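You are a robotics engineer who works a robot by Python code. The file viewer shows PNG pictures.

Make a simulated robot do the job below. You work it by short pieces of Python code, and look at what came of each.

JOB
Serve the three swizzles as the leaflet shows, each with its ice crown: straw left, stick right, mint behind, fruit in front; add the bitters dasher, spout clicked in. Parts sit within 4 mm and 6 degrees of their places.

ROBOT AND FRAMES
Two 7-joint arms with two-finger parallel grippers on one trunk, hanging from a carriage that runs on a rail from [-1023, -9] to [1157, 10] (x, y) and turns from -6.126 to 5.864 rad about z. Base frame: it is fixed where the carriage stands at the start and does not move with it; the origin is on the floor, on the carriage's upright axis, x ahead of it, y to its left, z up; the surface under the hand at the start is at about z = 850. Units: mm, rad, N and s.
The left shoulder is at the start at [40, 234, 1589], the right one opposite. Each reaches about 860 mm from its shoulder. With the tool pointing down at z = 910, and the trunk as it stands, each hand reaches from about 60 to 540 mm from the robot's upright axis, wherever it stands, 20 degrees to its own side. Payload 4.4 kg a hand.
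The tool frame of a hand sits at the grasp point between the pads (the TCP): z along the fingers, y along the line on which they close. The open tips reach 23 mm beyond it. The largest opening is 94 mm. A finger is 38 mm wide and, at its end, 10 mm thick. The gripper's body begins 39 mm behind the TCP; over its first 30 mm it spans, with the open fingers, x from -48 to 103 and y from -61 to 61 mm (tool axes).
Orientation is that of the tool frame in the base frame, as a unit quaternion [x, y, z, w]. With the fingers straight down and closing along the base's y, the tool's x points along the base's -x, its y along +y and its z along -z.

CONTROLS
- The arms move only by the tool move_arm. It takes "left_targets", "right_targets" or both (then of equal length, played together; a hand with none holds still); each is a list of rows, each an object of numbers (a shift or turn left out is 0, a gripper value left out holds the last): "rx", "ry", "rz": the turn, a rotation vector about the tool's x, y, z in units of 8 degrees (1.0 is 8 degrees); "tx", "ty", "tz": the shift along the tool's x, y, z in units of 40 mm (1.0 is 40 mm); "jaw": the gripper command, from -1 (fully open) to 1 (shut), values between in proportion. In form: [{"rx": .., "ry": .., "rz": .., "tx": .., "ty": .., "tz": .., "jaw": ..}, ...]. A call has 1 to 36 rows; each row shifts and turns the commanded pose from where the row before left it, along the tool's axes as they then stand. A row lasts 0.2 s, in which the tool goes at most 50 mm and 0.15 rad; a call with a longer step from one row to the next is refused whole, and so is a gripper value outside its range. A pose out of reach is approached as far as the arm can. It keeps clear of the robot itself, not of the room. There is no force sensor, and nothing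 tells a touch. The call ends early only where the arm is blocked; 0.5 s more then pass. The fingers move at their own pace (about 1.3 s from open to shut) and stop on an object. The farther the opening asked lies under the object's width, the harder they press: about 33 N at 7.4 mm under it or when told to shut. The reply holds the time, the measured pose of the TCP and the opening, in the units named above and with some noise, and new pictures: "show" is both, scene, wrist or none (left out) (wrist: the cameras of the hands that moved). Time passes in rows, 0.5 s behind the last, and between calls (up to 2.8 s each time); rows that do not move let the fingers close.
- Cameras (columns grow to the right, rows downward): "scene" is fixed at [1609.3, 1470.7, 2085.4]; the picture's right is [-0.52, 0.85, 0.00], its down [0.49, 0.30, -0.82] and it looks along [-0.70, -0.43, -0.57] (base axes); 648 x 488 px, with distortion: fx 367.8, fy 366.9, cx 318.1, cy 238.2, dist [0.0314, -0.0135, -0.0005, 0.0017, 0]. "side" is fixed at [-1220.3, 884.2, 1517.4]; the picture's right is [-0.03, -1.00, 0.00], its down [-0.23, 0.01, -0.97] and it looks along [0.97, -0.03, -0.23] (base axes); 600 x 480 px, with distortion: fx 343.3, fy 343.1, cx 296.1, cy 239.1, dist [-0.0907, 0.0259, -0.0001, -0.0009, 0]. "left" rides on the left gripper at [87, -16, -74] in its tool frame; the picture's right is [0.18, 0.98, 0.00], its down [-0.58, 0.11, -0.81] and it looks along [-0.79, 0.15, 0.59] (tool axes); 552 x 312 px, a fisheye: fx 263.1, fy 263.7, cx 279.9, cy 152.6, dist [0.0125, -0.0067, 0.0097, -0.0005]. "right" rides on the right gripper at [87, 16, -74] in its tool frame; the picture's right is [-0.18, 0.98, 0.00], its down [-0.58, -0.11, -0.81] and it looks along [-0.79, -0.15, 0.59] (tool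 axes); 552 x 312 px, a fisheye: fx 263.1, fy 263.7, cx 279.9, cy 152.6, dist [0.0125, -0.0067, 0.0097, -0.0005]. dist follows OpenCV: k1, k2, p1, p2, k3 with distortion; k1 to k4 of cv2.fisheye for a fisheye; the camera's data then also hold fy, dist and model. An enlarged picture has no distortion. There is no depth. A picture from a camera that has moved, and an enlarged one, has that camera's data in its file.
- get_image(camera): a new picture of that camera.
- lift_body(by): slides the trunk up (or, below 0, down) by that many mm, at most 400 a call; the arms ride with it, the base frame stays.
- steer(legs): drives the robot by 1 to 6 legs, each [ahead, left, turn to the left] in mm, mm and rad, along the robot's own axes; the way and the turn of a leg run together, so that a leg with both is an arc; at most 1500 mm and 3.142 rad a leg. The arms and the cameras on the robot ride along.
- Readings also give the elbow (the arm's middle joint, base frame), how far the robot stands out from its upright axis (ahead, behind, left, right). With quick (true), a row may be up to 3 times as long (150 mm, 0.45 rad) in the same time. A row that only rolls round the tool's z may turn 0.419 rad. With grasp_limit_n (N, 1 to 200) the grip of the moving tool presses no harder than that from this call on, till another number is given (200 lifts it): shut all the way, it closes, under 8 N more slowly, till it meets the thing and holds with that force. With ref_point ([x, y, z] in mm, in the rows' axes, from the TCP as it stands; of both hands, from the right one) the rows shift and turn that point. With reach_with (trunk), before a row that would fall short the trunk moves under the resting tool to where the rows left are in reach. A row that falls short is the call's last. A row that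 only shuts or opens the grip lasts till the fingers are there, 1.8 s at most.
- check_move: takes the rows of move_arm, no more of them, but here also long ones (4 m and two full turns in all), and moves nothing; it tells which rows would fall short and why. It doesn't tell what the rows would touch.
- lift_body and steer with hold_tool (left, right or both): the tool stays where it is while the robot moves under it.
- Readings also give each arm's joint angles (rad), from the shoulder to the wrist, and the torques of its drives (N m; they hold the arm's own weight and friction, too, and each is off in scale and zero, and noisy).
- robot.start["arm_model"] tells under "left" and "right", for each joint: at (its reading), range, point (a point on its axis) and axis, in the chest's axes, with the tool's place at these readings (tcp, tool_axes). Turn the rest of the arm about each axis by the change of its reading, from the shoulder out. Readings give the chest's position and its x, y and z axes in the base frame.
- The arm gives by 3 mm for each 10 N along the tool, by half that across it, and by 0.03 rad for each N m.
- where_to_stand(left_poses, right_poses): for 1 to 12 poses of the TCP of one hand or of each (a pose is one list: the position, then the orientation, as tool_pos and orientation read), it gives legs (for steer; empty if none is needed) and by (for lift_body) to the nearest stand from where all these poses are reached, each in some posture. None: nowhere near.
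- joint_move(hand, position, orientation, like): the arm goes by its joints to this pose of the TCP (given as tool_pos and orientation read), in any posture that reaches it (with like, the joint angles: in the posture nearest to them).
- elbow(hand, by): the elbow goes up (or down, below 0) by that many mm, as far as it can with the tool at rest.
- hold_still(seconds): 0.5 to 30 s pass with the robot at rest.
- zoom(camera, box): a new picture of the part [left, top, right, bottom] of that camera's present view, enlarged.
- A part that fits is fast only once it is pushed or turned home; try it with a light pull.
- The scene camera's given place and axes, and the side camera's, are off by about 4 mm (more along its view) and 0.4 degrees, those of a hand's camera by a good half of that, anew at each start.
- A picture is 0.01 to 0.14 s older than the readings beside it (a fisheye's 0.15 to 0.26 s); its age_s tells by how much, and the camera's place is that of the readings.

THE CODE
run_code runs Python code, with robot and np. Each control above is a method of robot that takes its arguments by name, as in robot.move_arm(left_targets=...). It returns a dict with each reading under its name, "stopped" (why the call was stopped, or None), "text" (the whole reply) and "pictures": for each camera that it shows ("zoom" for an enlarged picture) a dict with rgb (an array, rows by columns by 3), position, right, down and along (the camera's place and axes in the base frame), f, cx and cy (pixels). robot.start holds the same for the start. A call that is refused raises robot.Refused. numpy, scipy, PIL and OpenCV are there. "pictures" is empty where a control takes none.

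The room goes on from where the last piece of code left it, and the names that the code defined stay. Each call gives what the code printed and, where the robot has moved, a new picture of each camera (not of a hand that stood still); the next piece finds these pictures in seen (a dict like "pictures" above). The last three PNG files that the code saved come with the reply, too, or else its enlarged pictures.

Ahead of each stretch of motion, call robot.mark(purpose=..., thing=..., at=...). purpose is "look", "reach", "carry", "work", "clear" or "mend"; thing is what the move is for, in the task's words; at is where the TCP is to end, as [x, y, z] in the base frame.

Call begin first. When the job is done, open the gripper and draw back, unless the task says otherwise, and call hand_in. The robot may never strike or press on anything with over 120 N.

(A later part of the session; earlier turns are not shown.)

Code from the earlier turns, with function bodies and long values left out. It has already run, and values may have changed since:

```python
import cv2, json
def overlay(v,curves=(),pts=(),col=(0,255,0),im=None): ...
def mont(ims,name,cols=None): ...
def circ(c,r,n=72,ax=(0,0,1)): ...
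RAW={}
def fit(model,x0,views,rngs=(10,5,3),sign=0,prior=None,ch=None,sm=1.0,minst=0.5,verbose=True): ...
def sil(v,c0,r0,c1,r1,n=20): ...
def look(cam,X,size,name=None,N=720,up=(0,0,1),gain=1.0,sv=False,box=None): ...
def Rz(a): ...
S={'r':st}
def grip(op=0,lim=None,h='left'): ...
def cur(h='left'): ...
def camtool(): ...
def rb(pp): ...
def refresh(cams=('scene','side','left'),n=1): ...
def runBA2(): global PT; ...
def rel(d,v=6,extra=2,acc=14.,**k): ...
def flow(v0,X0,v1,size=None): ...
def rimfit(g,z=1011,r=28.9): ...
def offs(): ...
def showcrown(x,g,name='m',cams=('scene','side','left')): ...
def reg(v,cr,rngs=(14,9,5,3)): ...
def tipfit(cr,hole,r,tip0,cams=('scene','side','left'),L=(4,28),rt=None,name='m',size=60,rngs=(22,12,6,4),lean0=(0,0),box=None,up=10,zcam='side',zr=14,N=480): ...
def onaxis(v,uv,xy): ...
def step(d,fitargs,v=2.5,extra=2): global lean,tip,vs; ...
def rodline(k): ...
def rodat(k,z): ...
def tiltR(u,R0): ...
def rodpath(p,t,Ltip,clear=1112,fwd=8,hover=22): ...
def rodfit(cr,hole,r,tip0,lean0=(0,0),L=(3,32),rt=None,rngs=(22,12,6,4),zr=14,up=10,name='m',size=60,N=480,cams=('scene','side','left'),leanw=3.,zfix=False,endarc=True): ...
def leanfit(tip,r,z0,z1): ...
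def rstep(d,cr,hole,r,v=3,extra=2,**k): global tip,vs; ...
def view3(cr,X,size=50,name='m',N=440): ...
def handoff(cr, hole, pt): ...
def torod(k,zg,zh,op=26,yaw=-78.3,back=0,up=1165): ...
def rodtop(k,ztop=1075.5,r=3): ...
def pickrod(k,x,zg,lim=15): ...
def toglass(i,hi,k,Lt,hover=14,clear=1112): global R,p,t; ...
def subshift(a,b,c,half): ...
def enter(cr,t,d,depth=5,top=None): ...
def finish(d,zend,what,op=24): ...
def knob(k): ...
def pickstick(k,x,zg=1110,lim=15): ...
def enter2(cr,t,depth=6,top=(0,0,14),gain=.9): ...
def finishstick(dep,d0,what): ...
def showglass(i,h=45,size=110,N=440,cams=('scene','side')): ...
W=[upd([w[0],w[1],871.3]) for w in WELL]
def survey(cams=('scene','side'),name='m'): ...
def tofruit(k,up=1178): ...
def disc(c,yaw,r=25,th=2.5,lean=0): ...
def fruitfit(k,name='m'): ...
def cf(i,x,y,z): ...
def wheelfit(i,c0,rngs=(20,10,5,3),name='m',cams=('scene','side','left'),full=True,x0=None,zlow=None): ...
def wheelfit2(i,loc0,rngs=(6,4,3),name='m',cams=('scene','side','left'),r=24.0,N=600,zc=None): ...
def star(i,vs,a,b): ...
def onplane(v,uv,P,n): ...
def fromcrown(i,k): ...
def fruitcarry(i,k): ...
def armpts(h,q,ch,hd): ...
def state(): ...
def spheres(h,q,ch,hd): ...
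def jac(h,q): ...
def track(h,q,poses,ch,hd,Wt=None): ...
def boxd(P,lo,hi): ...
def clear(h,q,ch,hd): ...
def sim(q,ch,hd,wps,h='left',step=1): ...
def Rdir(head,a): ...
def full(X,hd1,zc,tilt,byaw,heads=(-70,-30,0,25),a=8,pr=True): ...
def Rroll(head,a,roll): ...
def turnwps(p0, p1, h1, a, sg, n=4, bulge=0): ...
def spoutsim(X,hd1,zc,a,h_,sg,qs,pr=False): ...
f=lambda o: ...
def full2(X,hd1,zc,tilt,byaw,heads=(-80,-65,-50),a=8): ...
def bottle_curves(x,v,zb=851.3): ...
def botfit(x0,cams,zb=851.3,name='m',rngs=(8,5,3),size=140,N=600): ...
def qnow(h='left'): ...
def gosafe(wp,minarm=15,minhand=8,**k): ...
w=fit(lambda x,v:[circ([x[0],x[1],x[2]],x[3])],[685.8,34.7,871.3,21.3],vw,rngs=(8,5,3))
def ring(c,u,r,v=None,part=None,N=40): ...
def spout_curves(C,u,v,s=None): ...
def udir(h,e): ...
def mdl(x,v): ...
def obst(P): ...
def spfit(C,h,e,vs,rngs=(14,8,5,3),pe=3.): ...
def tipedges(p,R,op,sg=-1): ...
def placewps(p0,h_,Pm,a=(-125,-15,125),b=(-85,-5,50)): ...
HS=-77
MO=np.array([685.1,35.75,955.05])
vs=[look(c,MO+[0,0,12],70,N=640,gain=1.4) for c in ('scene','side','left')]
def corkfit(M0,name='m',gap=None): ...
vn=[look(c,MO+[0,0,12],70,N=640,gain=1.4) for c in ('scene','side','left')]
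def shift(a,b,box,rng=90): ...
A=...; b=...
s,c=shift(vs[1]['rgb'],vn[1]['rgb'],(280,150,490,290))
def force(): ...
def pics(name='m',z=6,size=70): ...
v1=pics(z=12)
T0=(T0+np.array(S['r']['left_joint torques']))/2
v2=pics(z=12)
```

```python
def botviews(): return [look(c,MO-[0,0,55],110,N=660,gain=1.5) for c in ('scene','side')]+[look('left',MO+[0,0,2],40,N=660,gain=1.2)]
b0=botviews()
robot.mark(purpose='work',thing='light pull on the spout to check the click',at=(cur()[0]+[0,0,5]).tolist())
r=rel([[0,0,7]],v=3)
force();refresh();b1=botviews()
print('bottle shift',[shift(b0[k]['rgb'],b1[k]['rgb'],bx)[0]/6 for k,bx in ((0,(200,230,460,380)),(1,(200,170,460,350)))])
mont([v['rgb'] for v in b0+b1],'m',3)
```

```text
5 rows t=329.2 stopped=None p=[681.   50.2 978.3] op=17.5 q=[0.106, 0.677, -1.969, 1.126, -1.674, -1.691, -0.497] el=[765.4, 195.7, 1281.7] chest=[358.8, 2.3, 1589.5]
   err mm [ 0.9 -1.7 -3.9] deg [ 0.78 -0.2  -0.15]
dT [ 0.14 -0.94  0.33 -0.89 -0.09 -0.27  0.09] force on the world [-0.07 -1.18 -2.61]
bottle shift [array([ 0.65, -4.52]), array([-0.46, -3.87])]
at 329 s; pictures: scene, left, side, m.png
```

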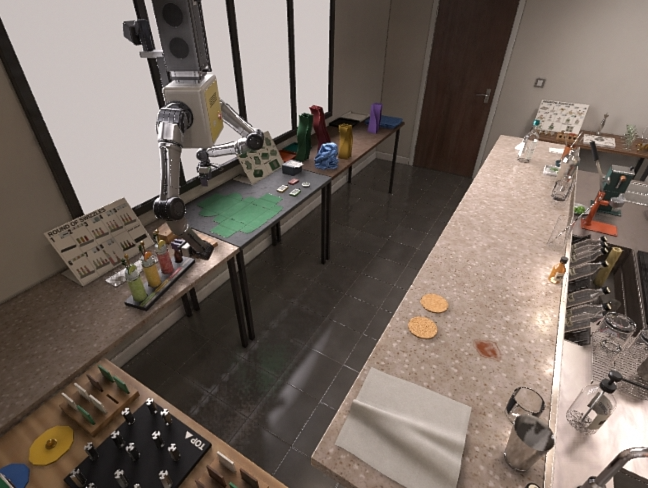

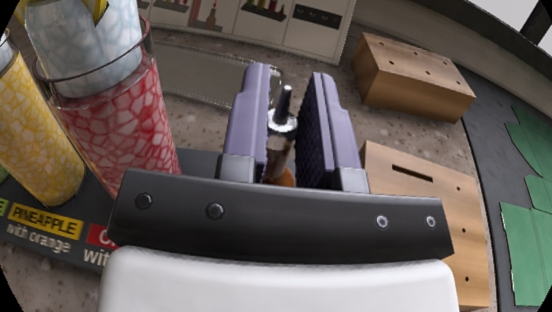

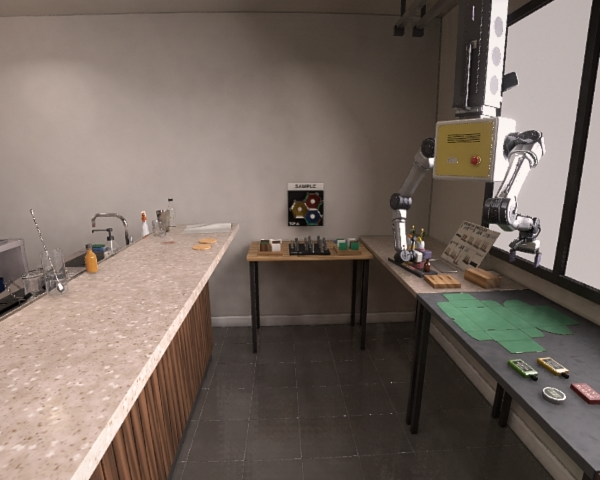

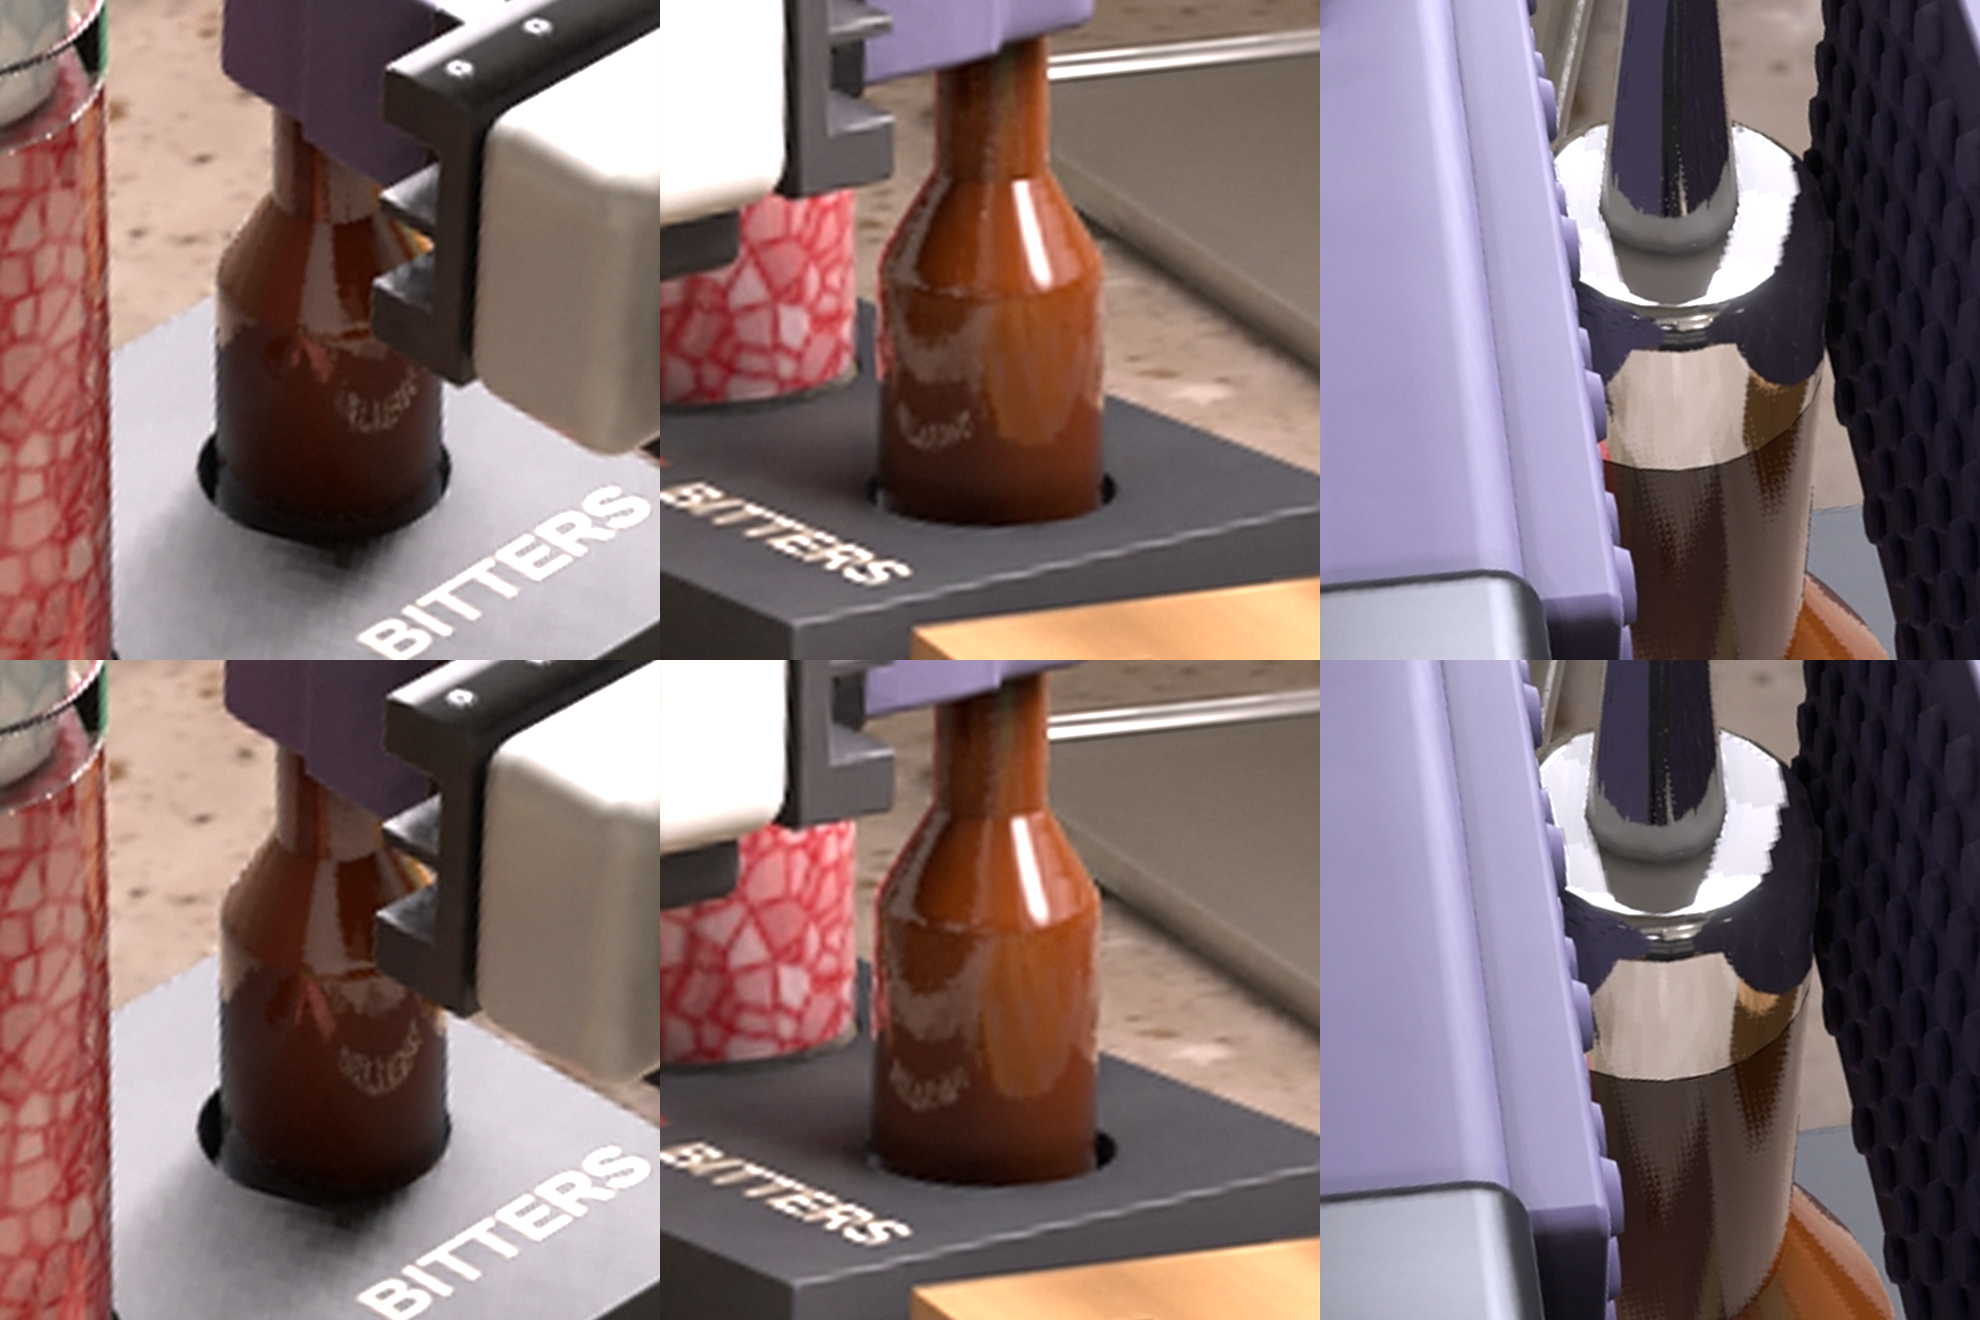

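```python
def camframe(v,f=1500,c=(0.0,-0.115),N=700):
    s=v['src'];u,w=np.meshgrid(np.arange(N),np.arange(N));X=(u-N/2)/f+c[0];Y=(w-N/2)/f+c[1]
    return cv2.remap(s['rgb'],(X*s['f']+s['cx']).astype(np.float32),(Y*s['f']+s['cy']).astype(np.float32),cv2.INTER_CUBIC)
vnow=look('left',MO+[0,0,16],70,N=640,gain=1.0)
A_,B_=camframe(vn[2]),camframe(vnow)
mont([A_,B_,(A_//2+B_//2)],'m')
print(vnow['src']['f'],vnow['src']['cx'],vnow['src']['cy'])
```

```text
803.2 275.4 384.6
at 329 s; pictures: none, as the robot has not moved
```

View /tmp/m.png

```text
The path /tmp/m.png does not exist. Please provide a valid path.
```

```python
print(A_.shape,A_.mean(),B_.mean())
mont([A_,B_],'cmp')
import os;print(os.getcwd())
```

```text
(700, 700, 3) 97.96013945578231 97.54721088435375
/workdir/runs/start0
at 329 s; pictures: cmp.png
```

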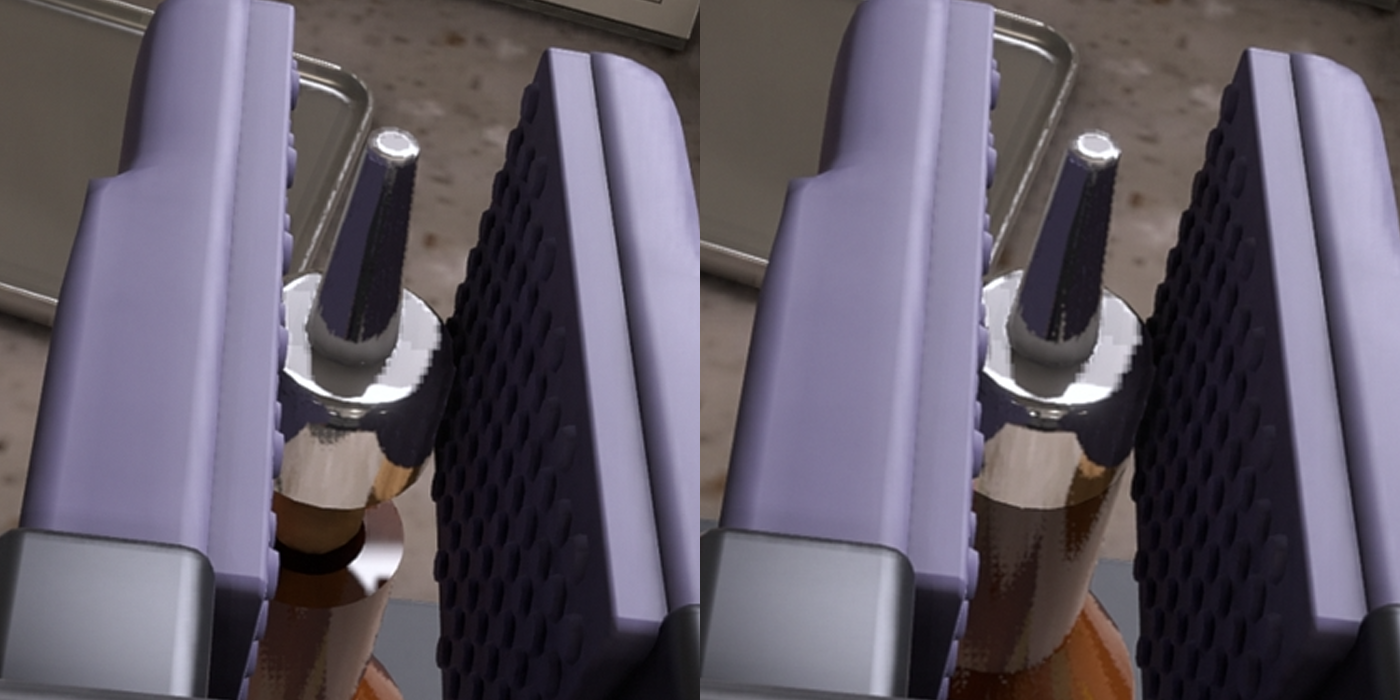

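```python
def basefit(name='m'):
    vs=[look(c,[686,35.4,900],110,N=660,gain=1.5) for c in ('scene','side')]
    def m(x,v):
        c=lambda z:np.array([x[0]+x[2]*(z-861)/100,x[1]+x[3]*(z-861)/100,z])
        o=sil(v,c(878),18.7,c(905),18.7)+sil(v,c(925),9.4,c(940),9.4)
        return o
    x=fit(m,[685.3,36.5,0,0],vs,rngs=(10,6,3))
    ww=fit(lambda q,v:[ring([q[0],q[1],871.85],[0,0,1],21.2,v,(-110,110))],w[:2],vs,rngs=(6,3),verbose=False)
    mont([overlay(v,m(x,v)+[ring([ww[0],ww[1],871.85],[0,0,1],21.2,v,(-110,110))]) for v in vs],name);print('base - well',x[:2]-w[:2],'well now',ww,'tilt deg',np.degrees(x[2:]/100));return x
xb7=basefit('bb')
```

```text
fit [685.57  36.93  -1.52  -1.42] medres 0.44
base - well [-0.44  1.57] well now [686.01  35.42] tilt deg [-0.87 -0.81]
at 329 s; pictures: bb.png
```

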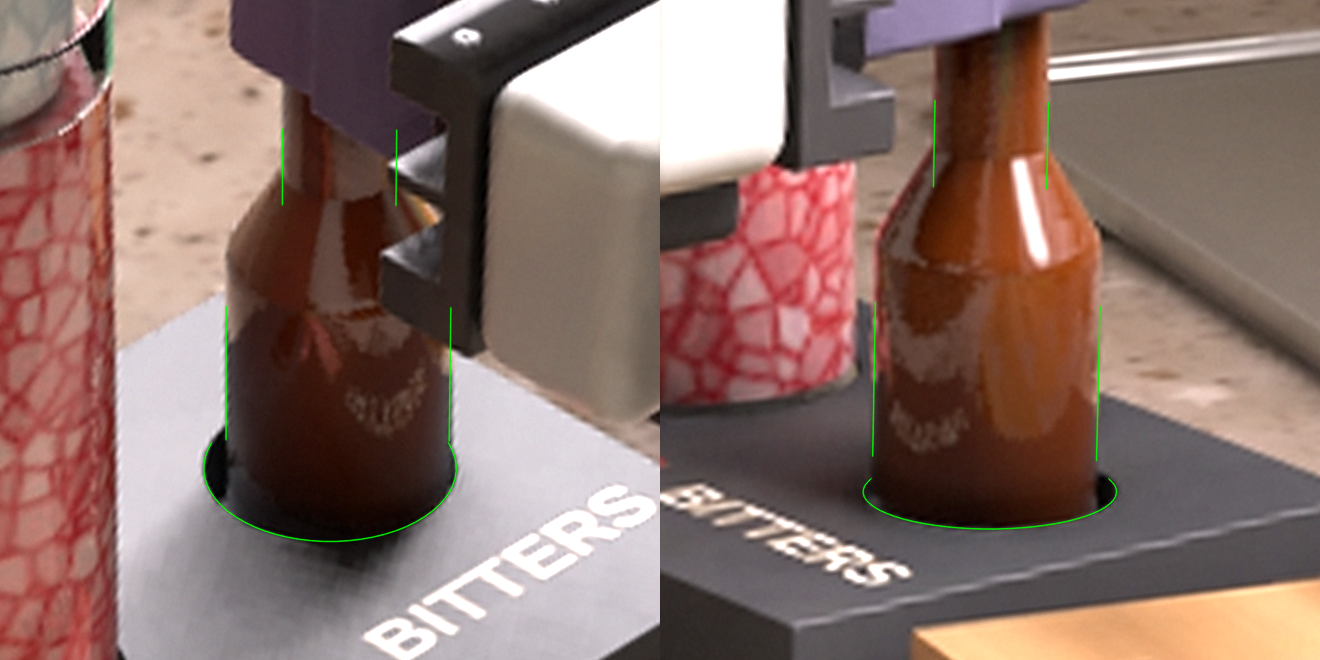

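```python
p,R=cur()
robot.mark(purpose='carry',thing='set the bitters dasher back down in its well',at=(p+[.4,-1.4,-4.3]).tolist())
r=rel([[0.4,-1.4,-4.3]],v=2.5,extra=1)
force()
p,R=cur()
END=np.array([625,120,1130.])
robot.mark(purpose='clear',thing='bitters dasher with its spout',at=END.tolist())
r=grip(44)
refresh();xb8=basefit('bb')
wpe=[dict(p=p-R[:,2]*38+[0,0,8],v=18,b=12),dict(p=END,R=Rdir(HS,35),op=94)]
ch,hd=state();print(sim(qnow(),ch,hd,wpe))
```

```text
3 rows t=330.1 stopped=None p=[680.5  49.2 974.5] op=17.5 q=[0.103, 0.665, -1.965, 1.103, -1.672, -1.691, -0.487] el=[762.4, 193.6, 1279.6] chest=[358.9, 2.3, 1589.5]
   err mm [-0.9  0.4  0.5] deg [ 0. -0. -0.]
dT [ 0.61  0.11 -0.02 -0.47 -0.17 -0.17  0.03] force on the world [ 0.72 -0.5  -0.23]
t=331.1 stopped=None p=[680.5  49.2 974.6] op=44.5 q=[0.103, 0.665, -1.965, 1.103, -1.672, -1.691, -0.487] el=[762.4, 193.6, 1279.6] chest=[358.9, 2.3, 1589.5]
fit [684.82  35.72   1.53  -0.63] medres 0.6
base - well [-1.18  0.36] well now [685.99  35.45] tilt deg [ 0.88 -0.36]
(array([ 0.14,  1.16, -2.11,  2.13, -1.41, -1.34, -1.07]), {'leaf': 315, 'win': 458, 'low': 55, 'bottle': 51, 'armdrink': 90, 'handdrink': 44, 'self': 208, 'lim': 26, 'err': 0, 'n': 10})
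at 331 s; pictures: scene, left, side, bb.png
```

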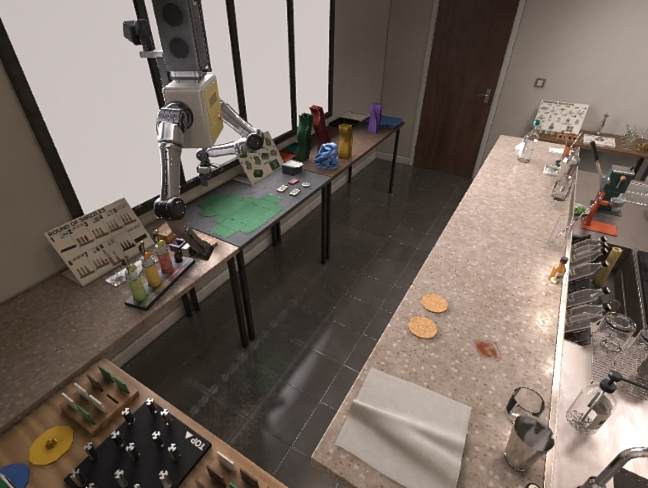

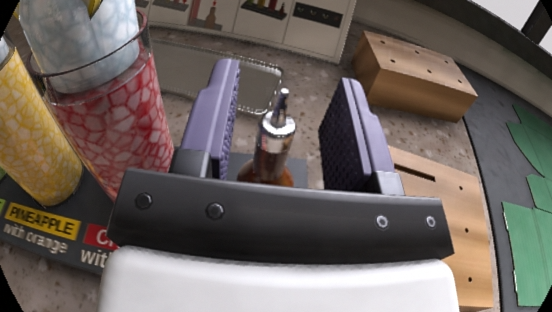

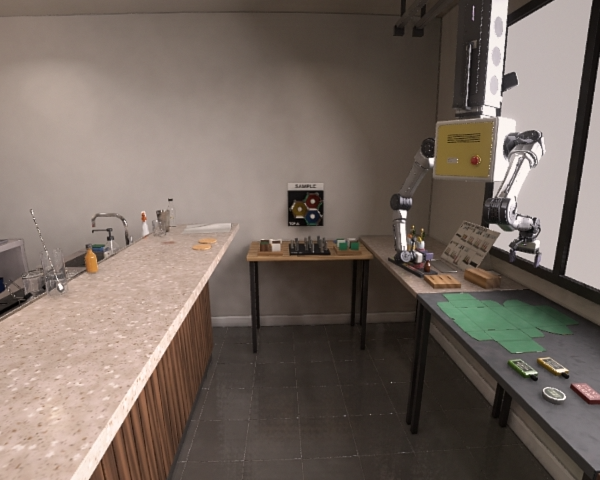

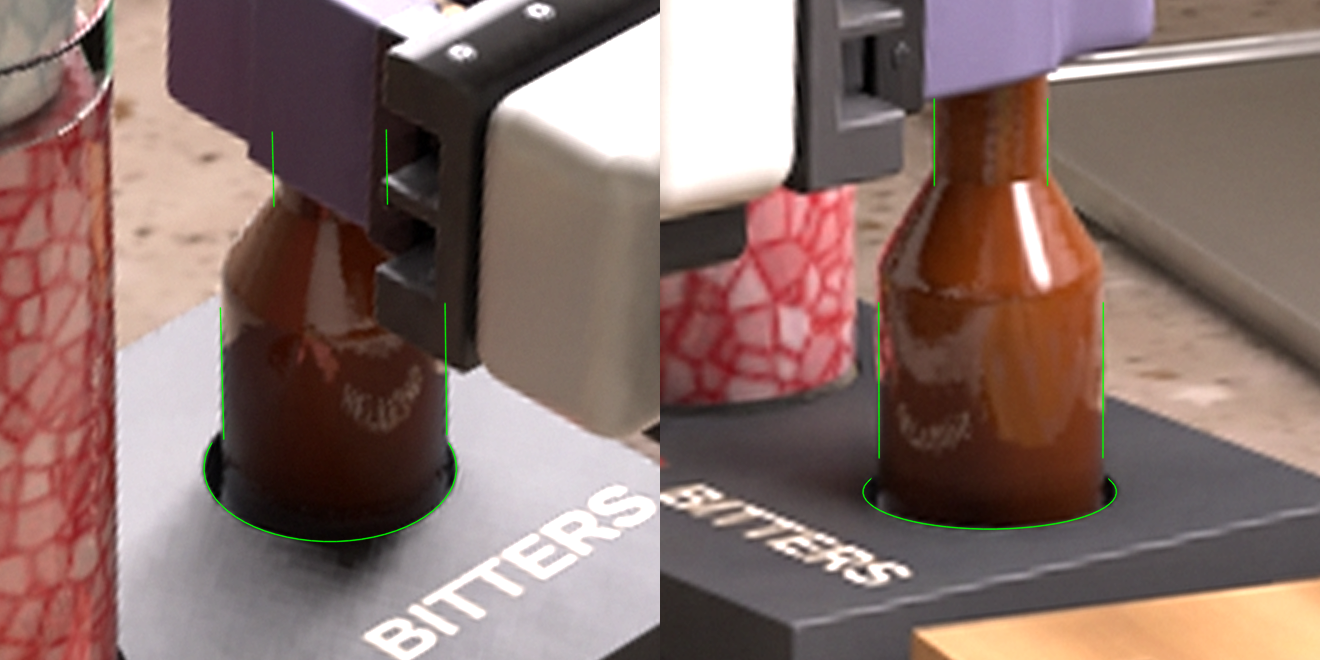

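```python
END=np.array([610,75,1185.])
robot.mark(purpose='clear',thing='bitters dasher with its spout',at=END.tolist())
wpe=[dict(p=p-R[:,2]*36+[-4,0,12],v=18,b=12),dict(p=p-R[:,2]*50+[-30,0,90],b=30),dict(p=END,R=Rdir(HS,45),op=94)]
r=gosafe(wpe,extra=2)
refresh()
survey(name='sv')
xb9=basefit('bb')
mont([look(c,[828,66,985],440,N=950,gain=1.25)['rgb'] for c in ('scene','side')],'all')
```

```text
sim {'leaf': 316, 'win': 458, 'low': 56, 'bottle': 51, 'armdrink': 90, 'handdrink': 45, 'self': 123, 'lim': 7, 'err': 0, 'n': 13} [ 0.22  1.21 -2.09  2.44 -1.11 -1.29 -1.39]
15 rows t=334.2 stopped=None p=[ 609.3   75.4 1184.2] op=94.1 q=[0.159, 1.222, -2.021, 2.438, -1.108, -1.264, -1.4] el=[870.7, 276.7, 1435.0] chest=[359.5, 3.5, 1588.3]
   err mm [-0.7  0.4 -0.8] deg [-0.11  0.1  -0.21]
fit [ 969.03  100.17 1037.85   13.1 ] medres 0.39
0 glass-well [0.92 2.73] crown-well [-0.38  1.15] crown-glass [-1.3  -1.59] z 1037.8 yaw 0.4
fit [ 869.79   77.56 1037.64   12.66] medres 0.34
1 glass-well [-1.62  0.6 ] crown-well [-1.94  0.69] crown-glass [-0.32  0.09] z 1037.6 yaw -0.1
fit [ 773.49   53.16 1037.44   13.  ] medres 0.21
2 glass-well [-0.86 -1.  ] crown-well [-0.61 -1.58] crown-glass [ 0.26 -0.58] z 1037.4 yaw 0.3
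fit [685.72  35.79  -1.37  -0.65] medres 0.65
base - well [-0.29  0.42] well now [686.    35.44] tilt deg [-0.78 -0.37]
at 334 s; pictures: scene, left, side, bb.png, all.png
```

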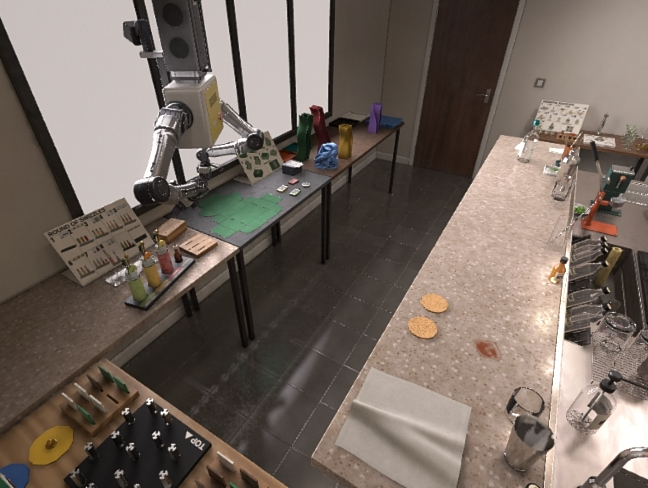

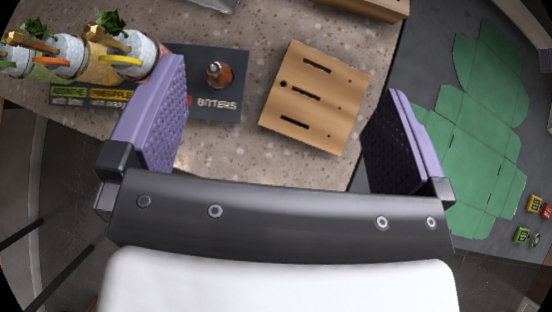

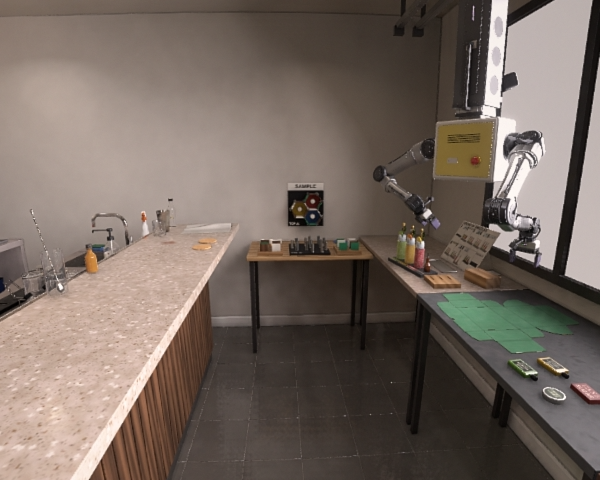

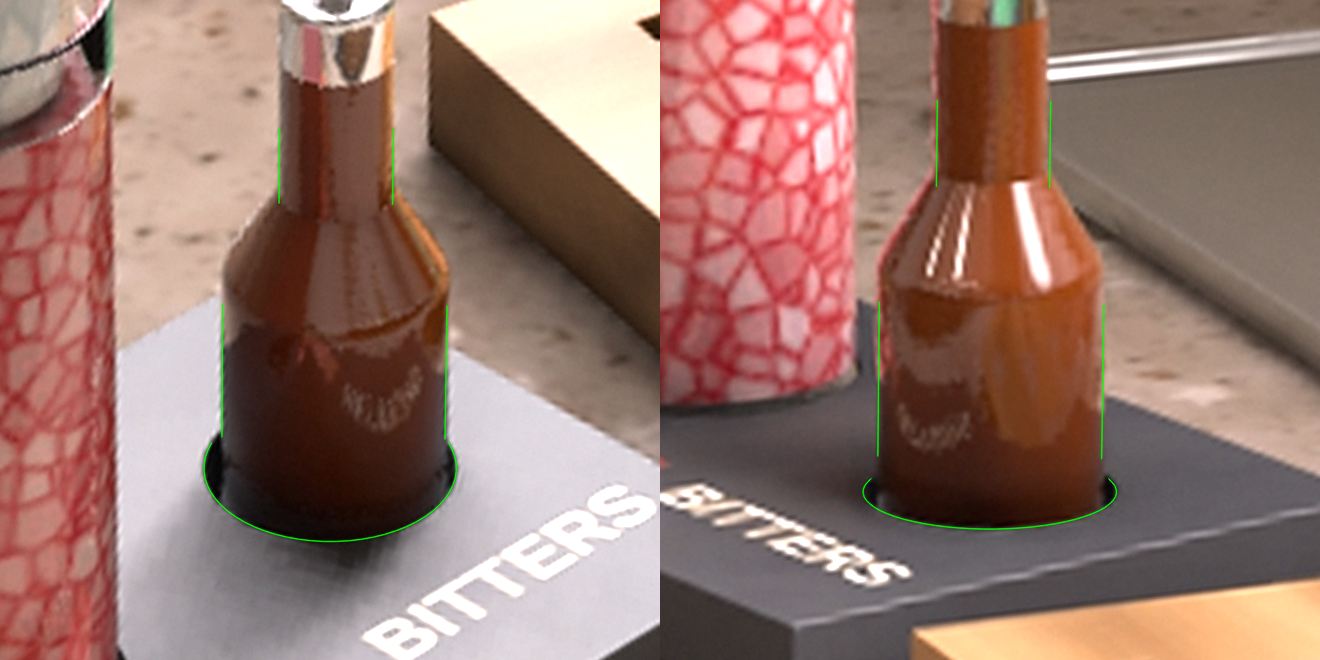

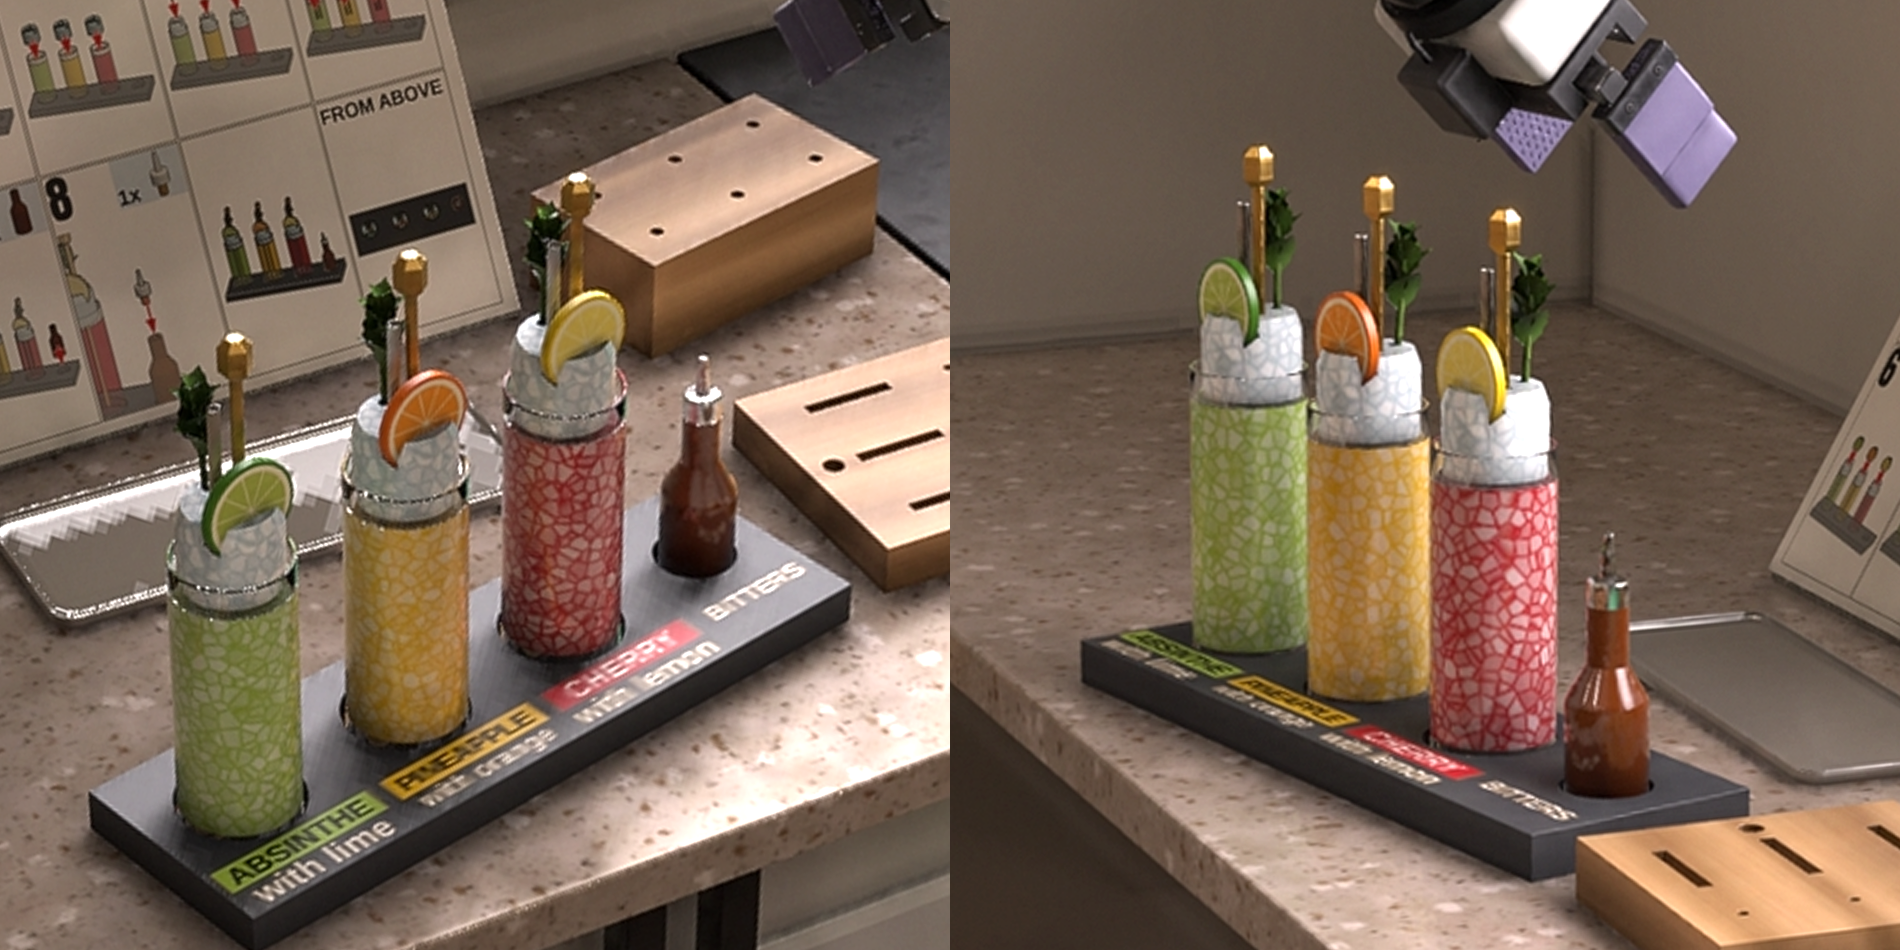

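```python
ims=[]
for i in range(3):
    vv=[look(c,[W[i][0],W[i][1],930],170,N=600,gain=1.3) for c in ('scene','side')]
    for rep_ in range(2):
        g_=fit(lambda q,v:sil(v,[q[0],q[1],885],28.8,[q[0],q[1],985],28.8),np.array(W[i][:2])+[0,1.0*rep_],vv,rngs=(8,5,3),verbose=False);print(i,g_-W[i][:2],end=' ')
    print()
    if i==0: ims+=[overlay(v,sil(v,[g_[0],g_[1],885],28.8,[g_[0],g_[1],985],28.8)) for v in vv]
vsx=[look(c,[685.5,35.6,965],70,N=600,gain=1.3) for c in ('scene','side','left')]
ims.append(vsx[2]['rgb'])
ims+=[overlay(v,spout_curves([685.2,35.4,955.05],[0,0,1],v)[2:7]) for v in vsx[:2]]
ims.append(look('left',[870,78,1060],300,N=600,gain=1.2)['rgb'])
mont(ims,'fin',3)
d=[np.hstack([robot.start['pictures'][c]['rgb'],RAW[c]['rgb']])[:480,:1200] for c in ('scene','side')] if 'pictures' in robot.start and robot.start['pictures'] else None
a=robot.start['pictures']['scene']['rgb'];b=RAW['scene']['rgb']
mont([cv2.resize(x_[170:340,20:300],None,fx=3.2,fy=3.2,interpolation=cv2.INTER_CUBIC) for x_ in (a,b)],'cmp2')
print(S['r']['left_opening'],S['r']['right_opening'])
```

```text
0 [0.58 2.03] 0 [0.88 2.68] 
1 [-1.62  0.64] 1 [-1.61  0.63] 
2 [-0.89 -1.03] 2 [-0.88 -1.02] 
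94.1 93.9
at 334 s; pictures: fin.png, cmp2.png
```

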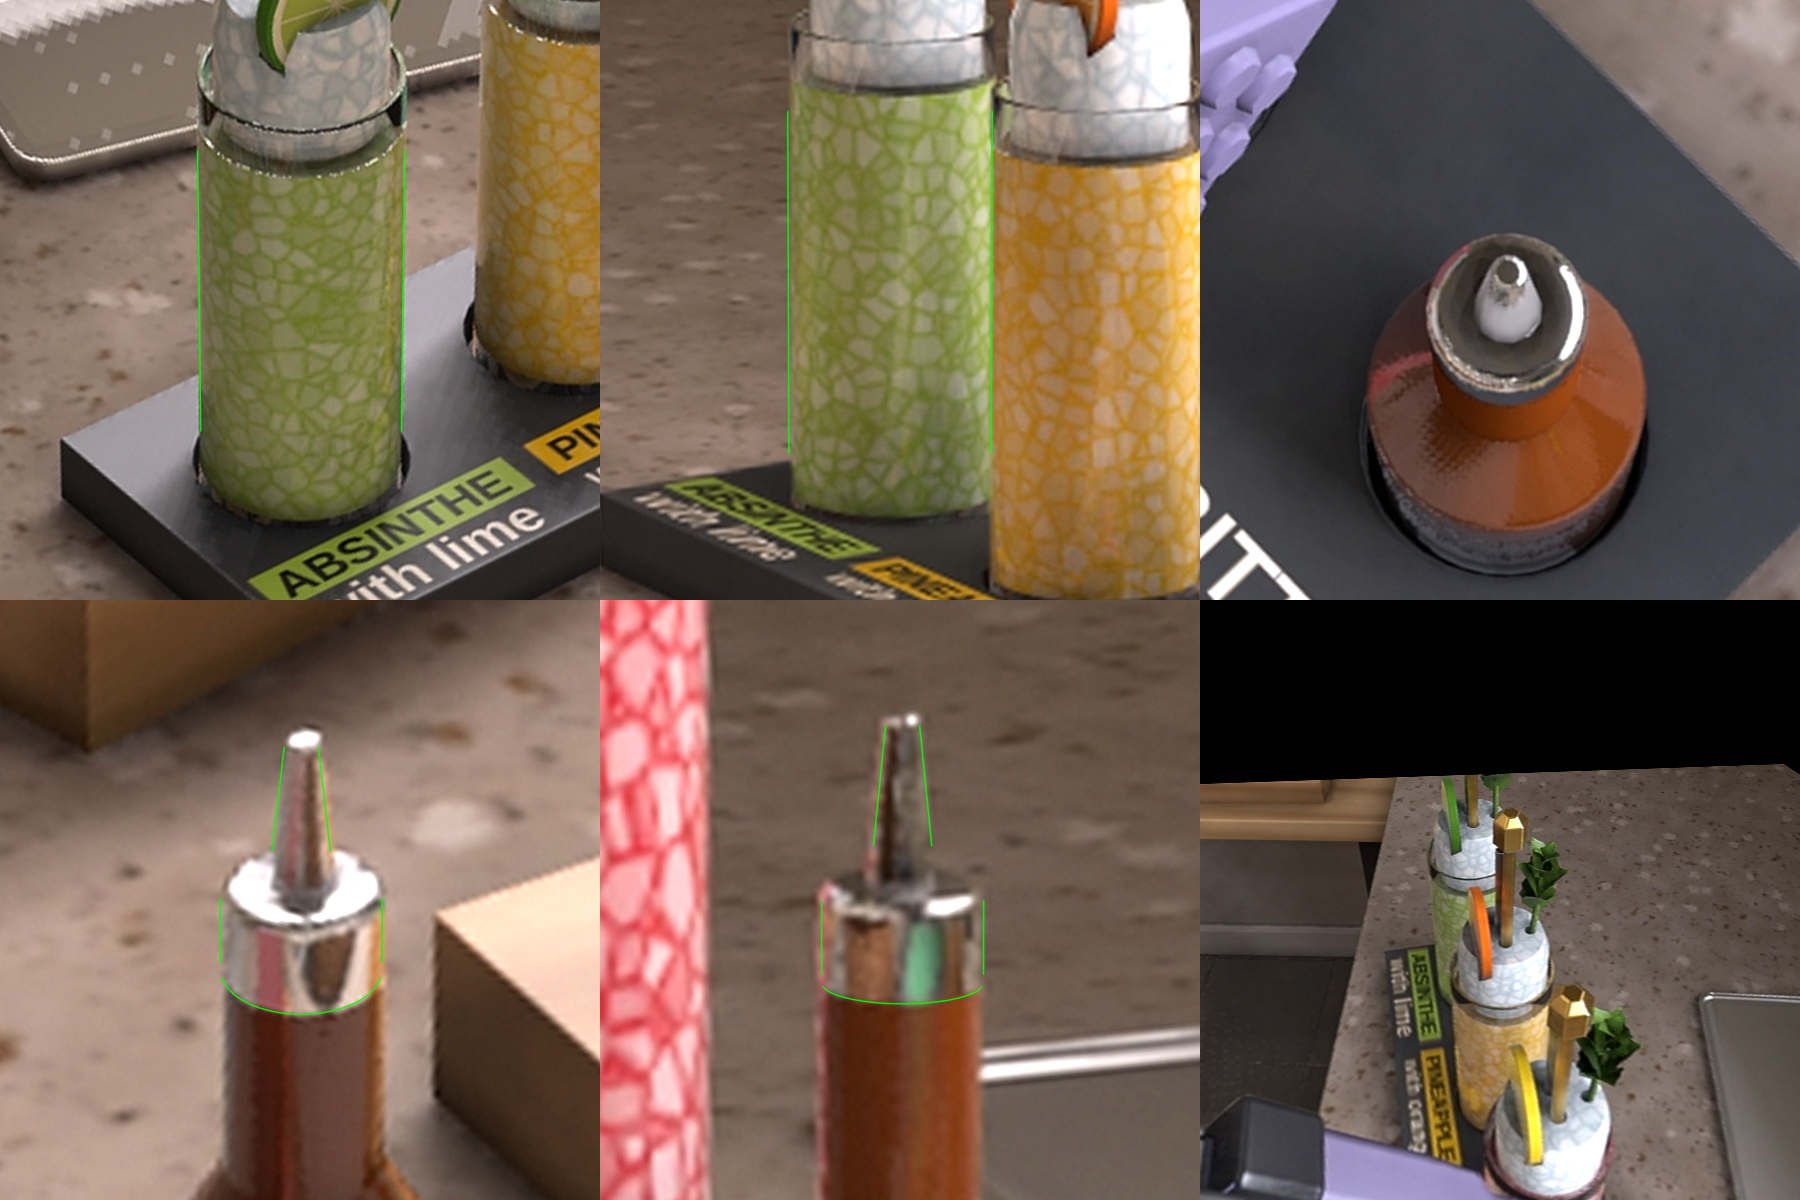

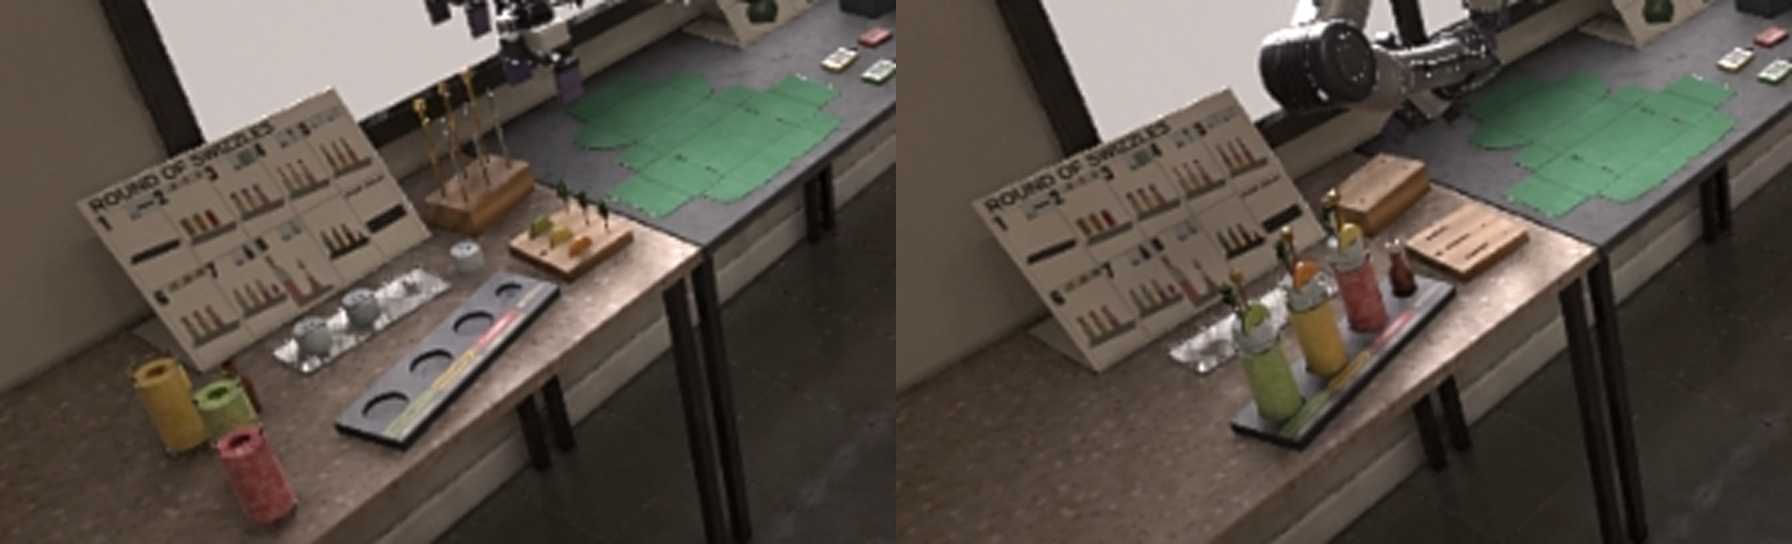

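Request:
hand_in()

```text
Handed in.
```

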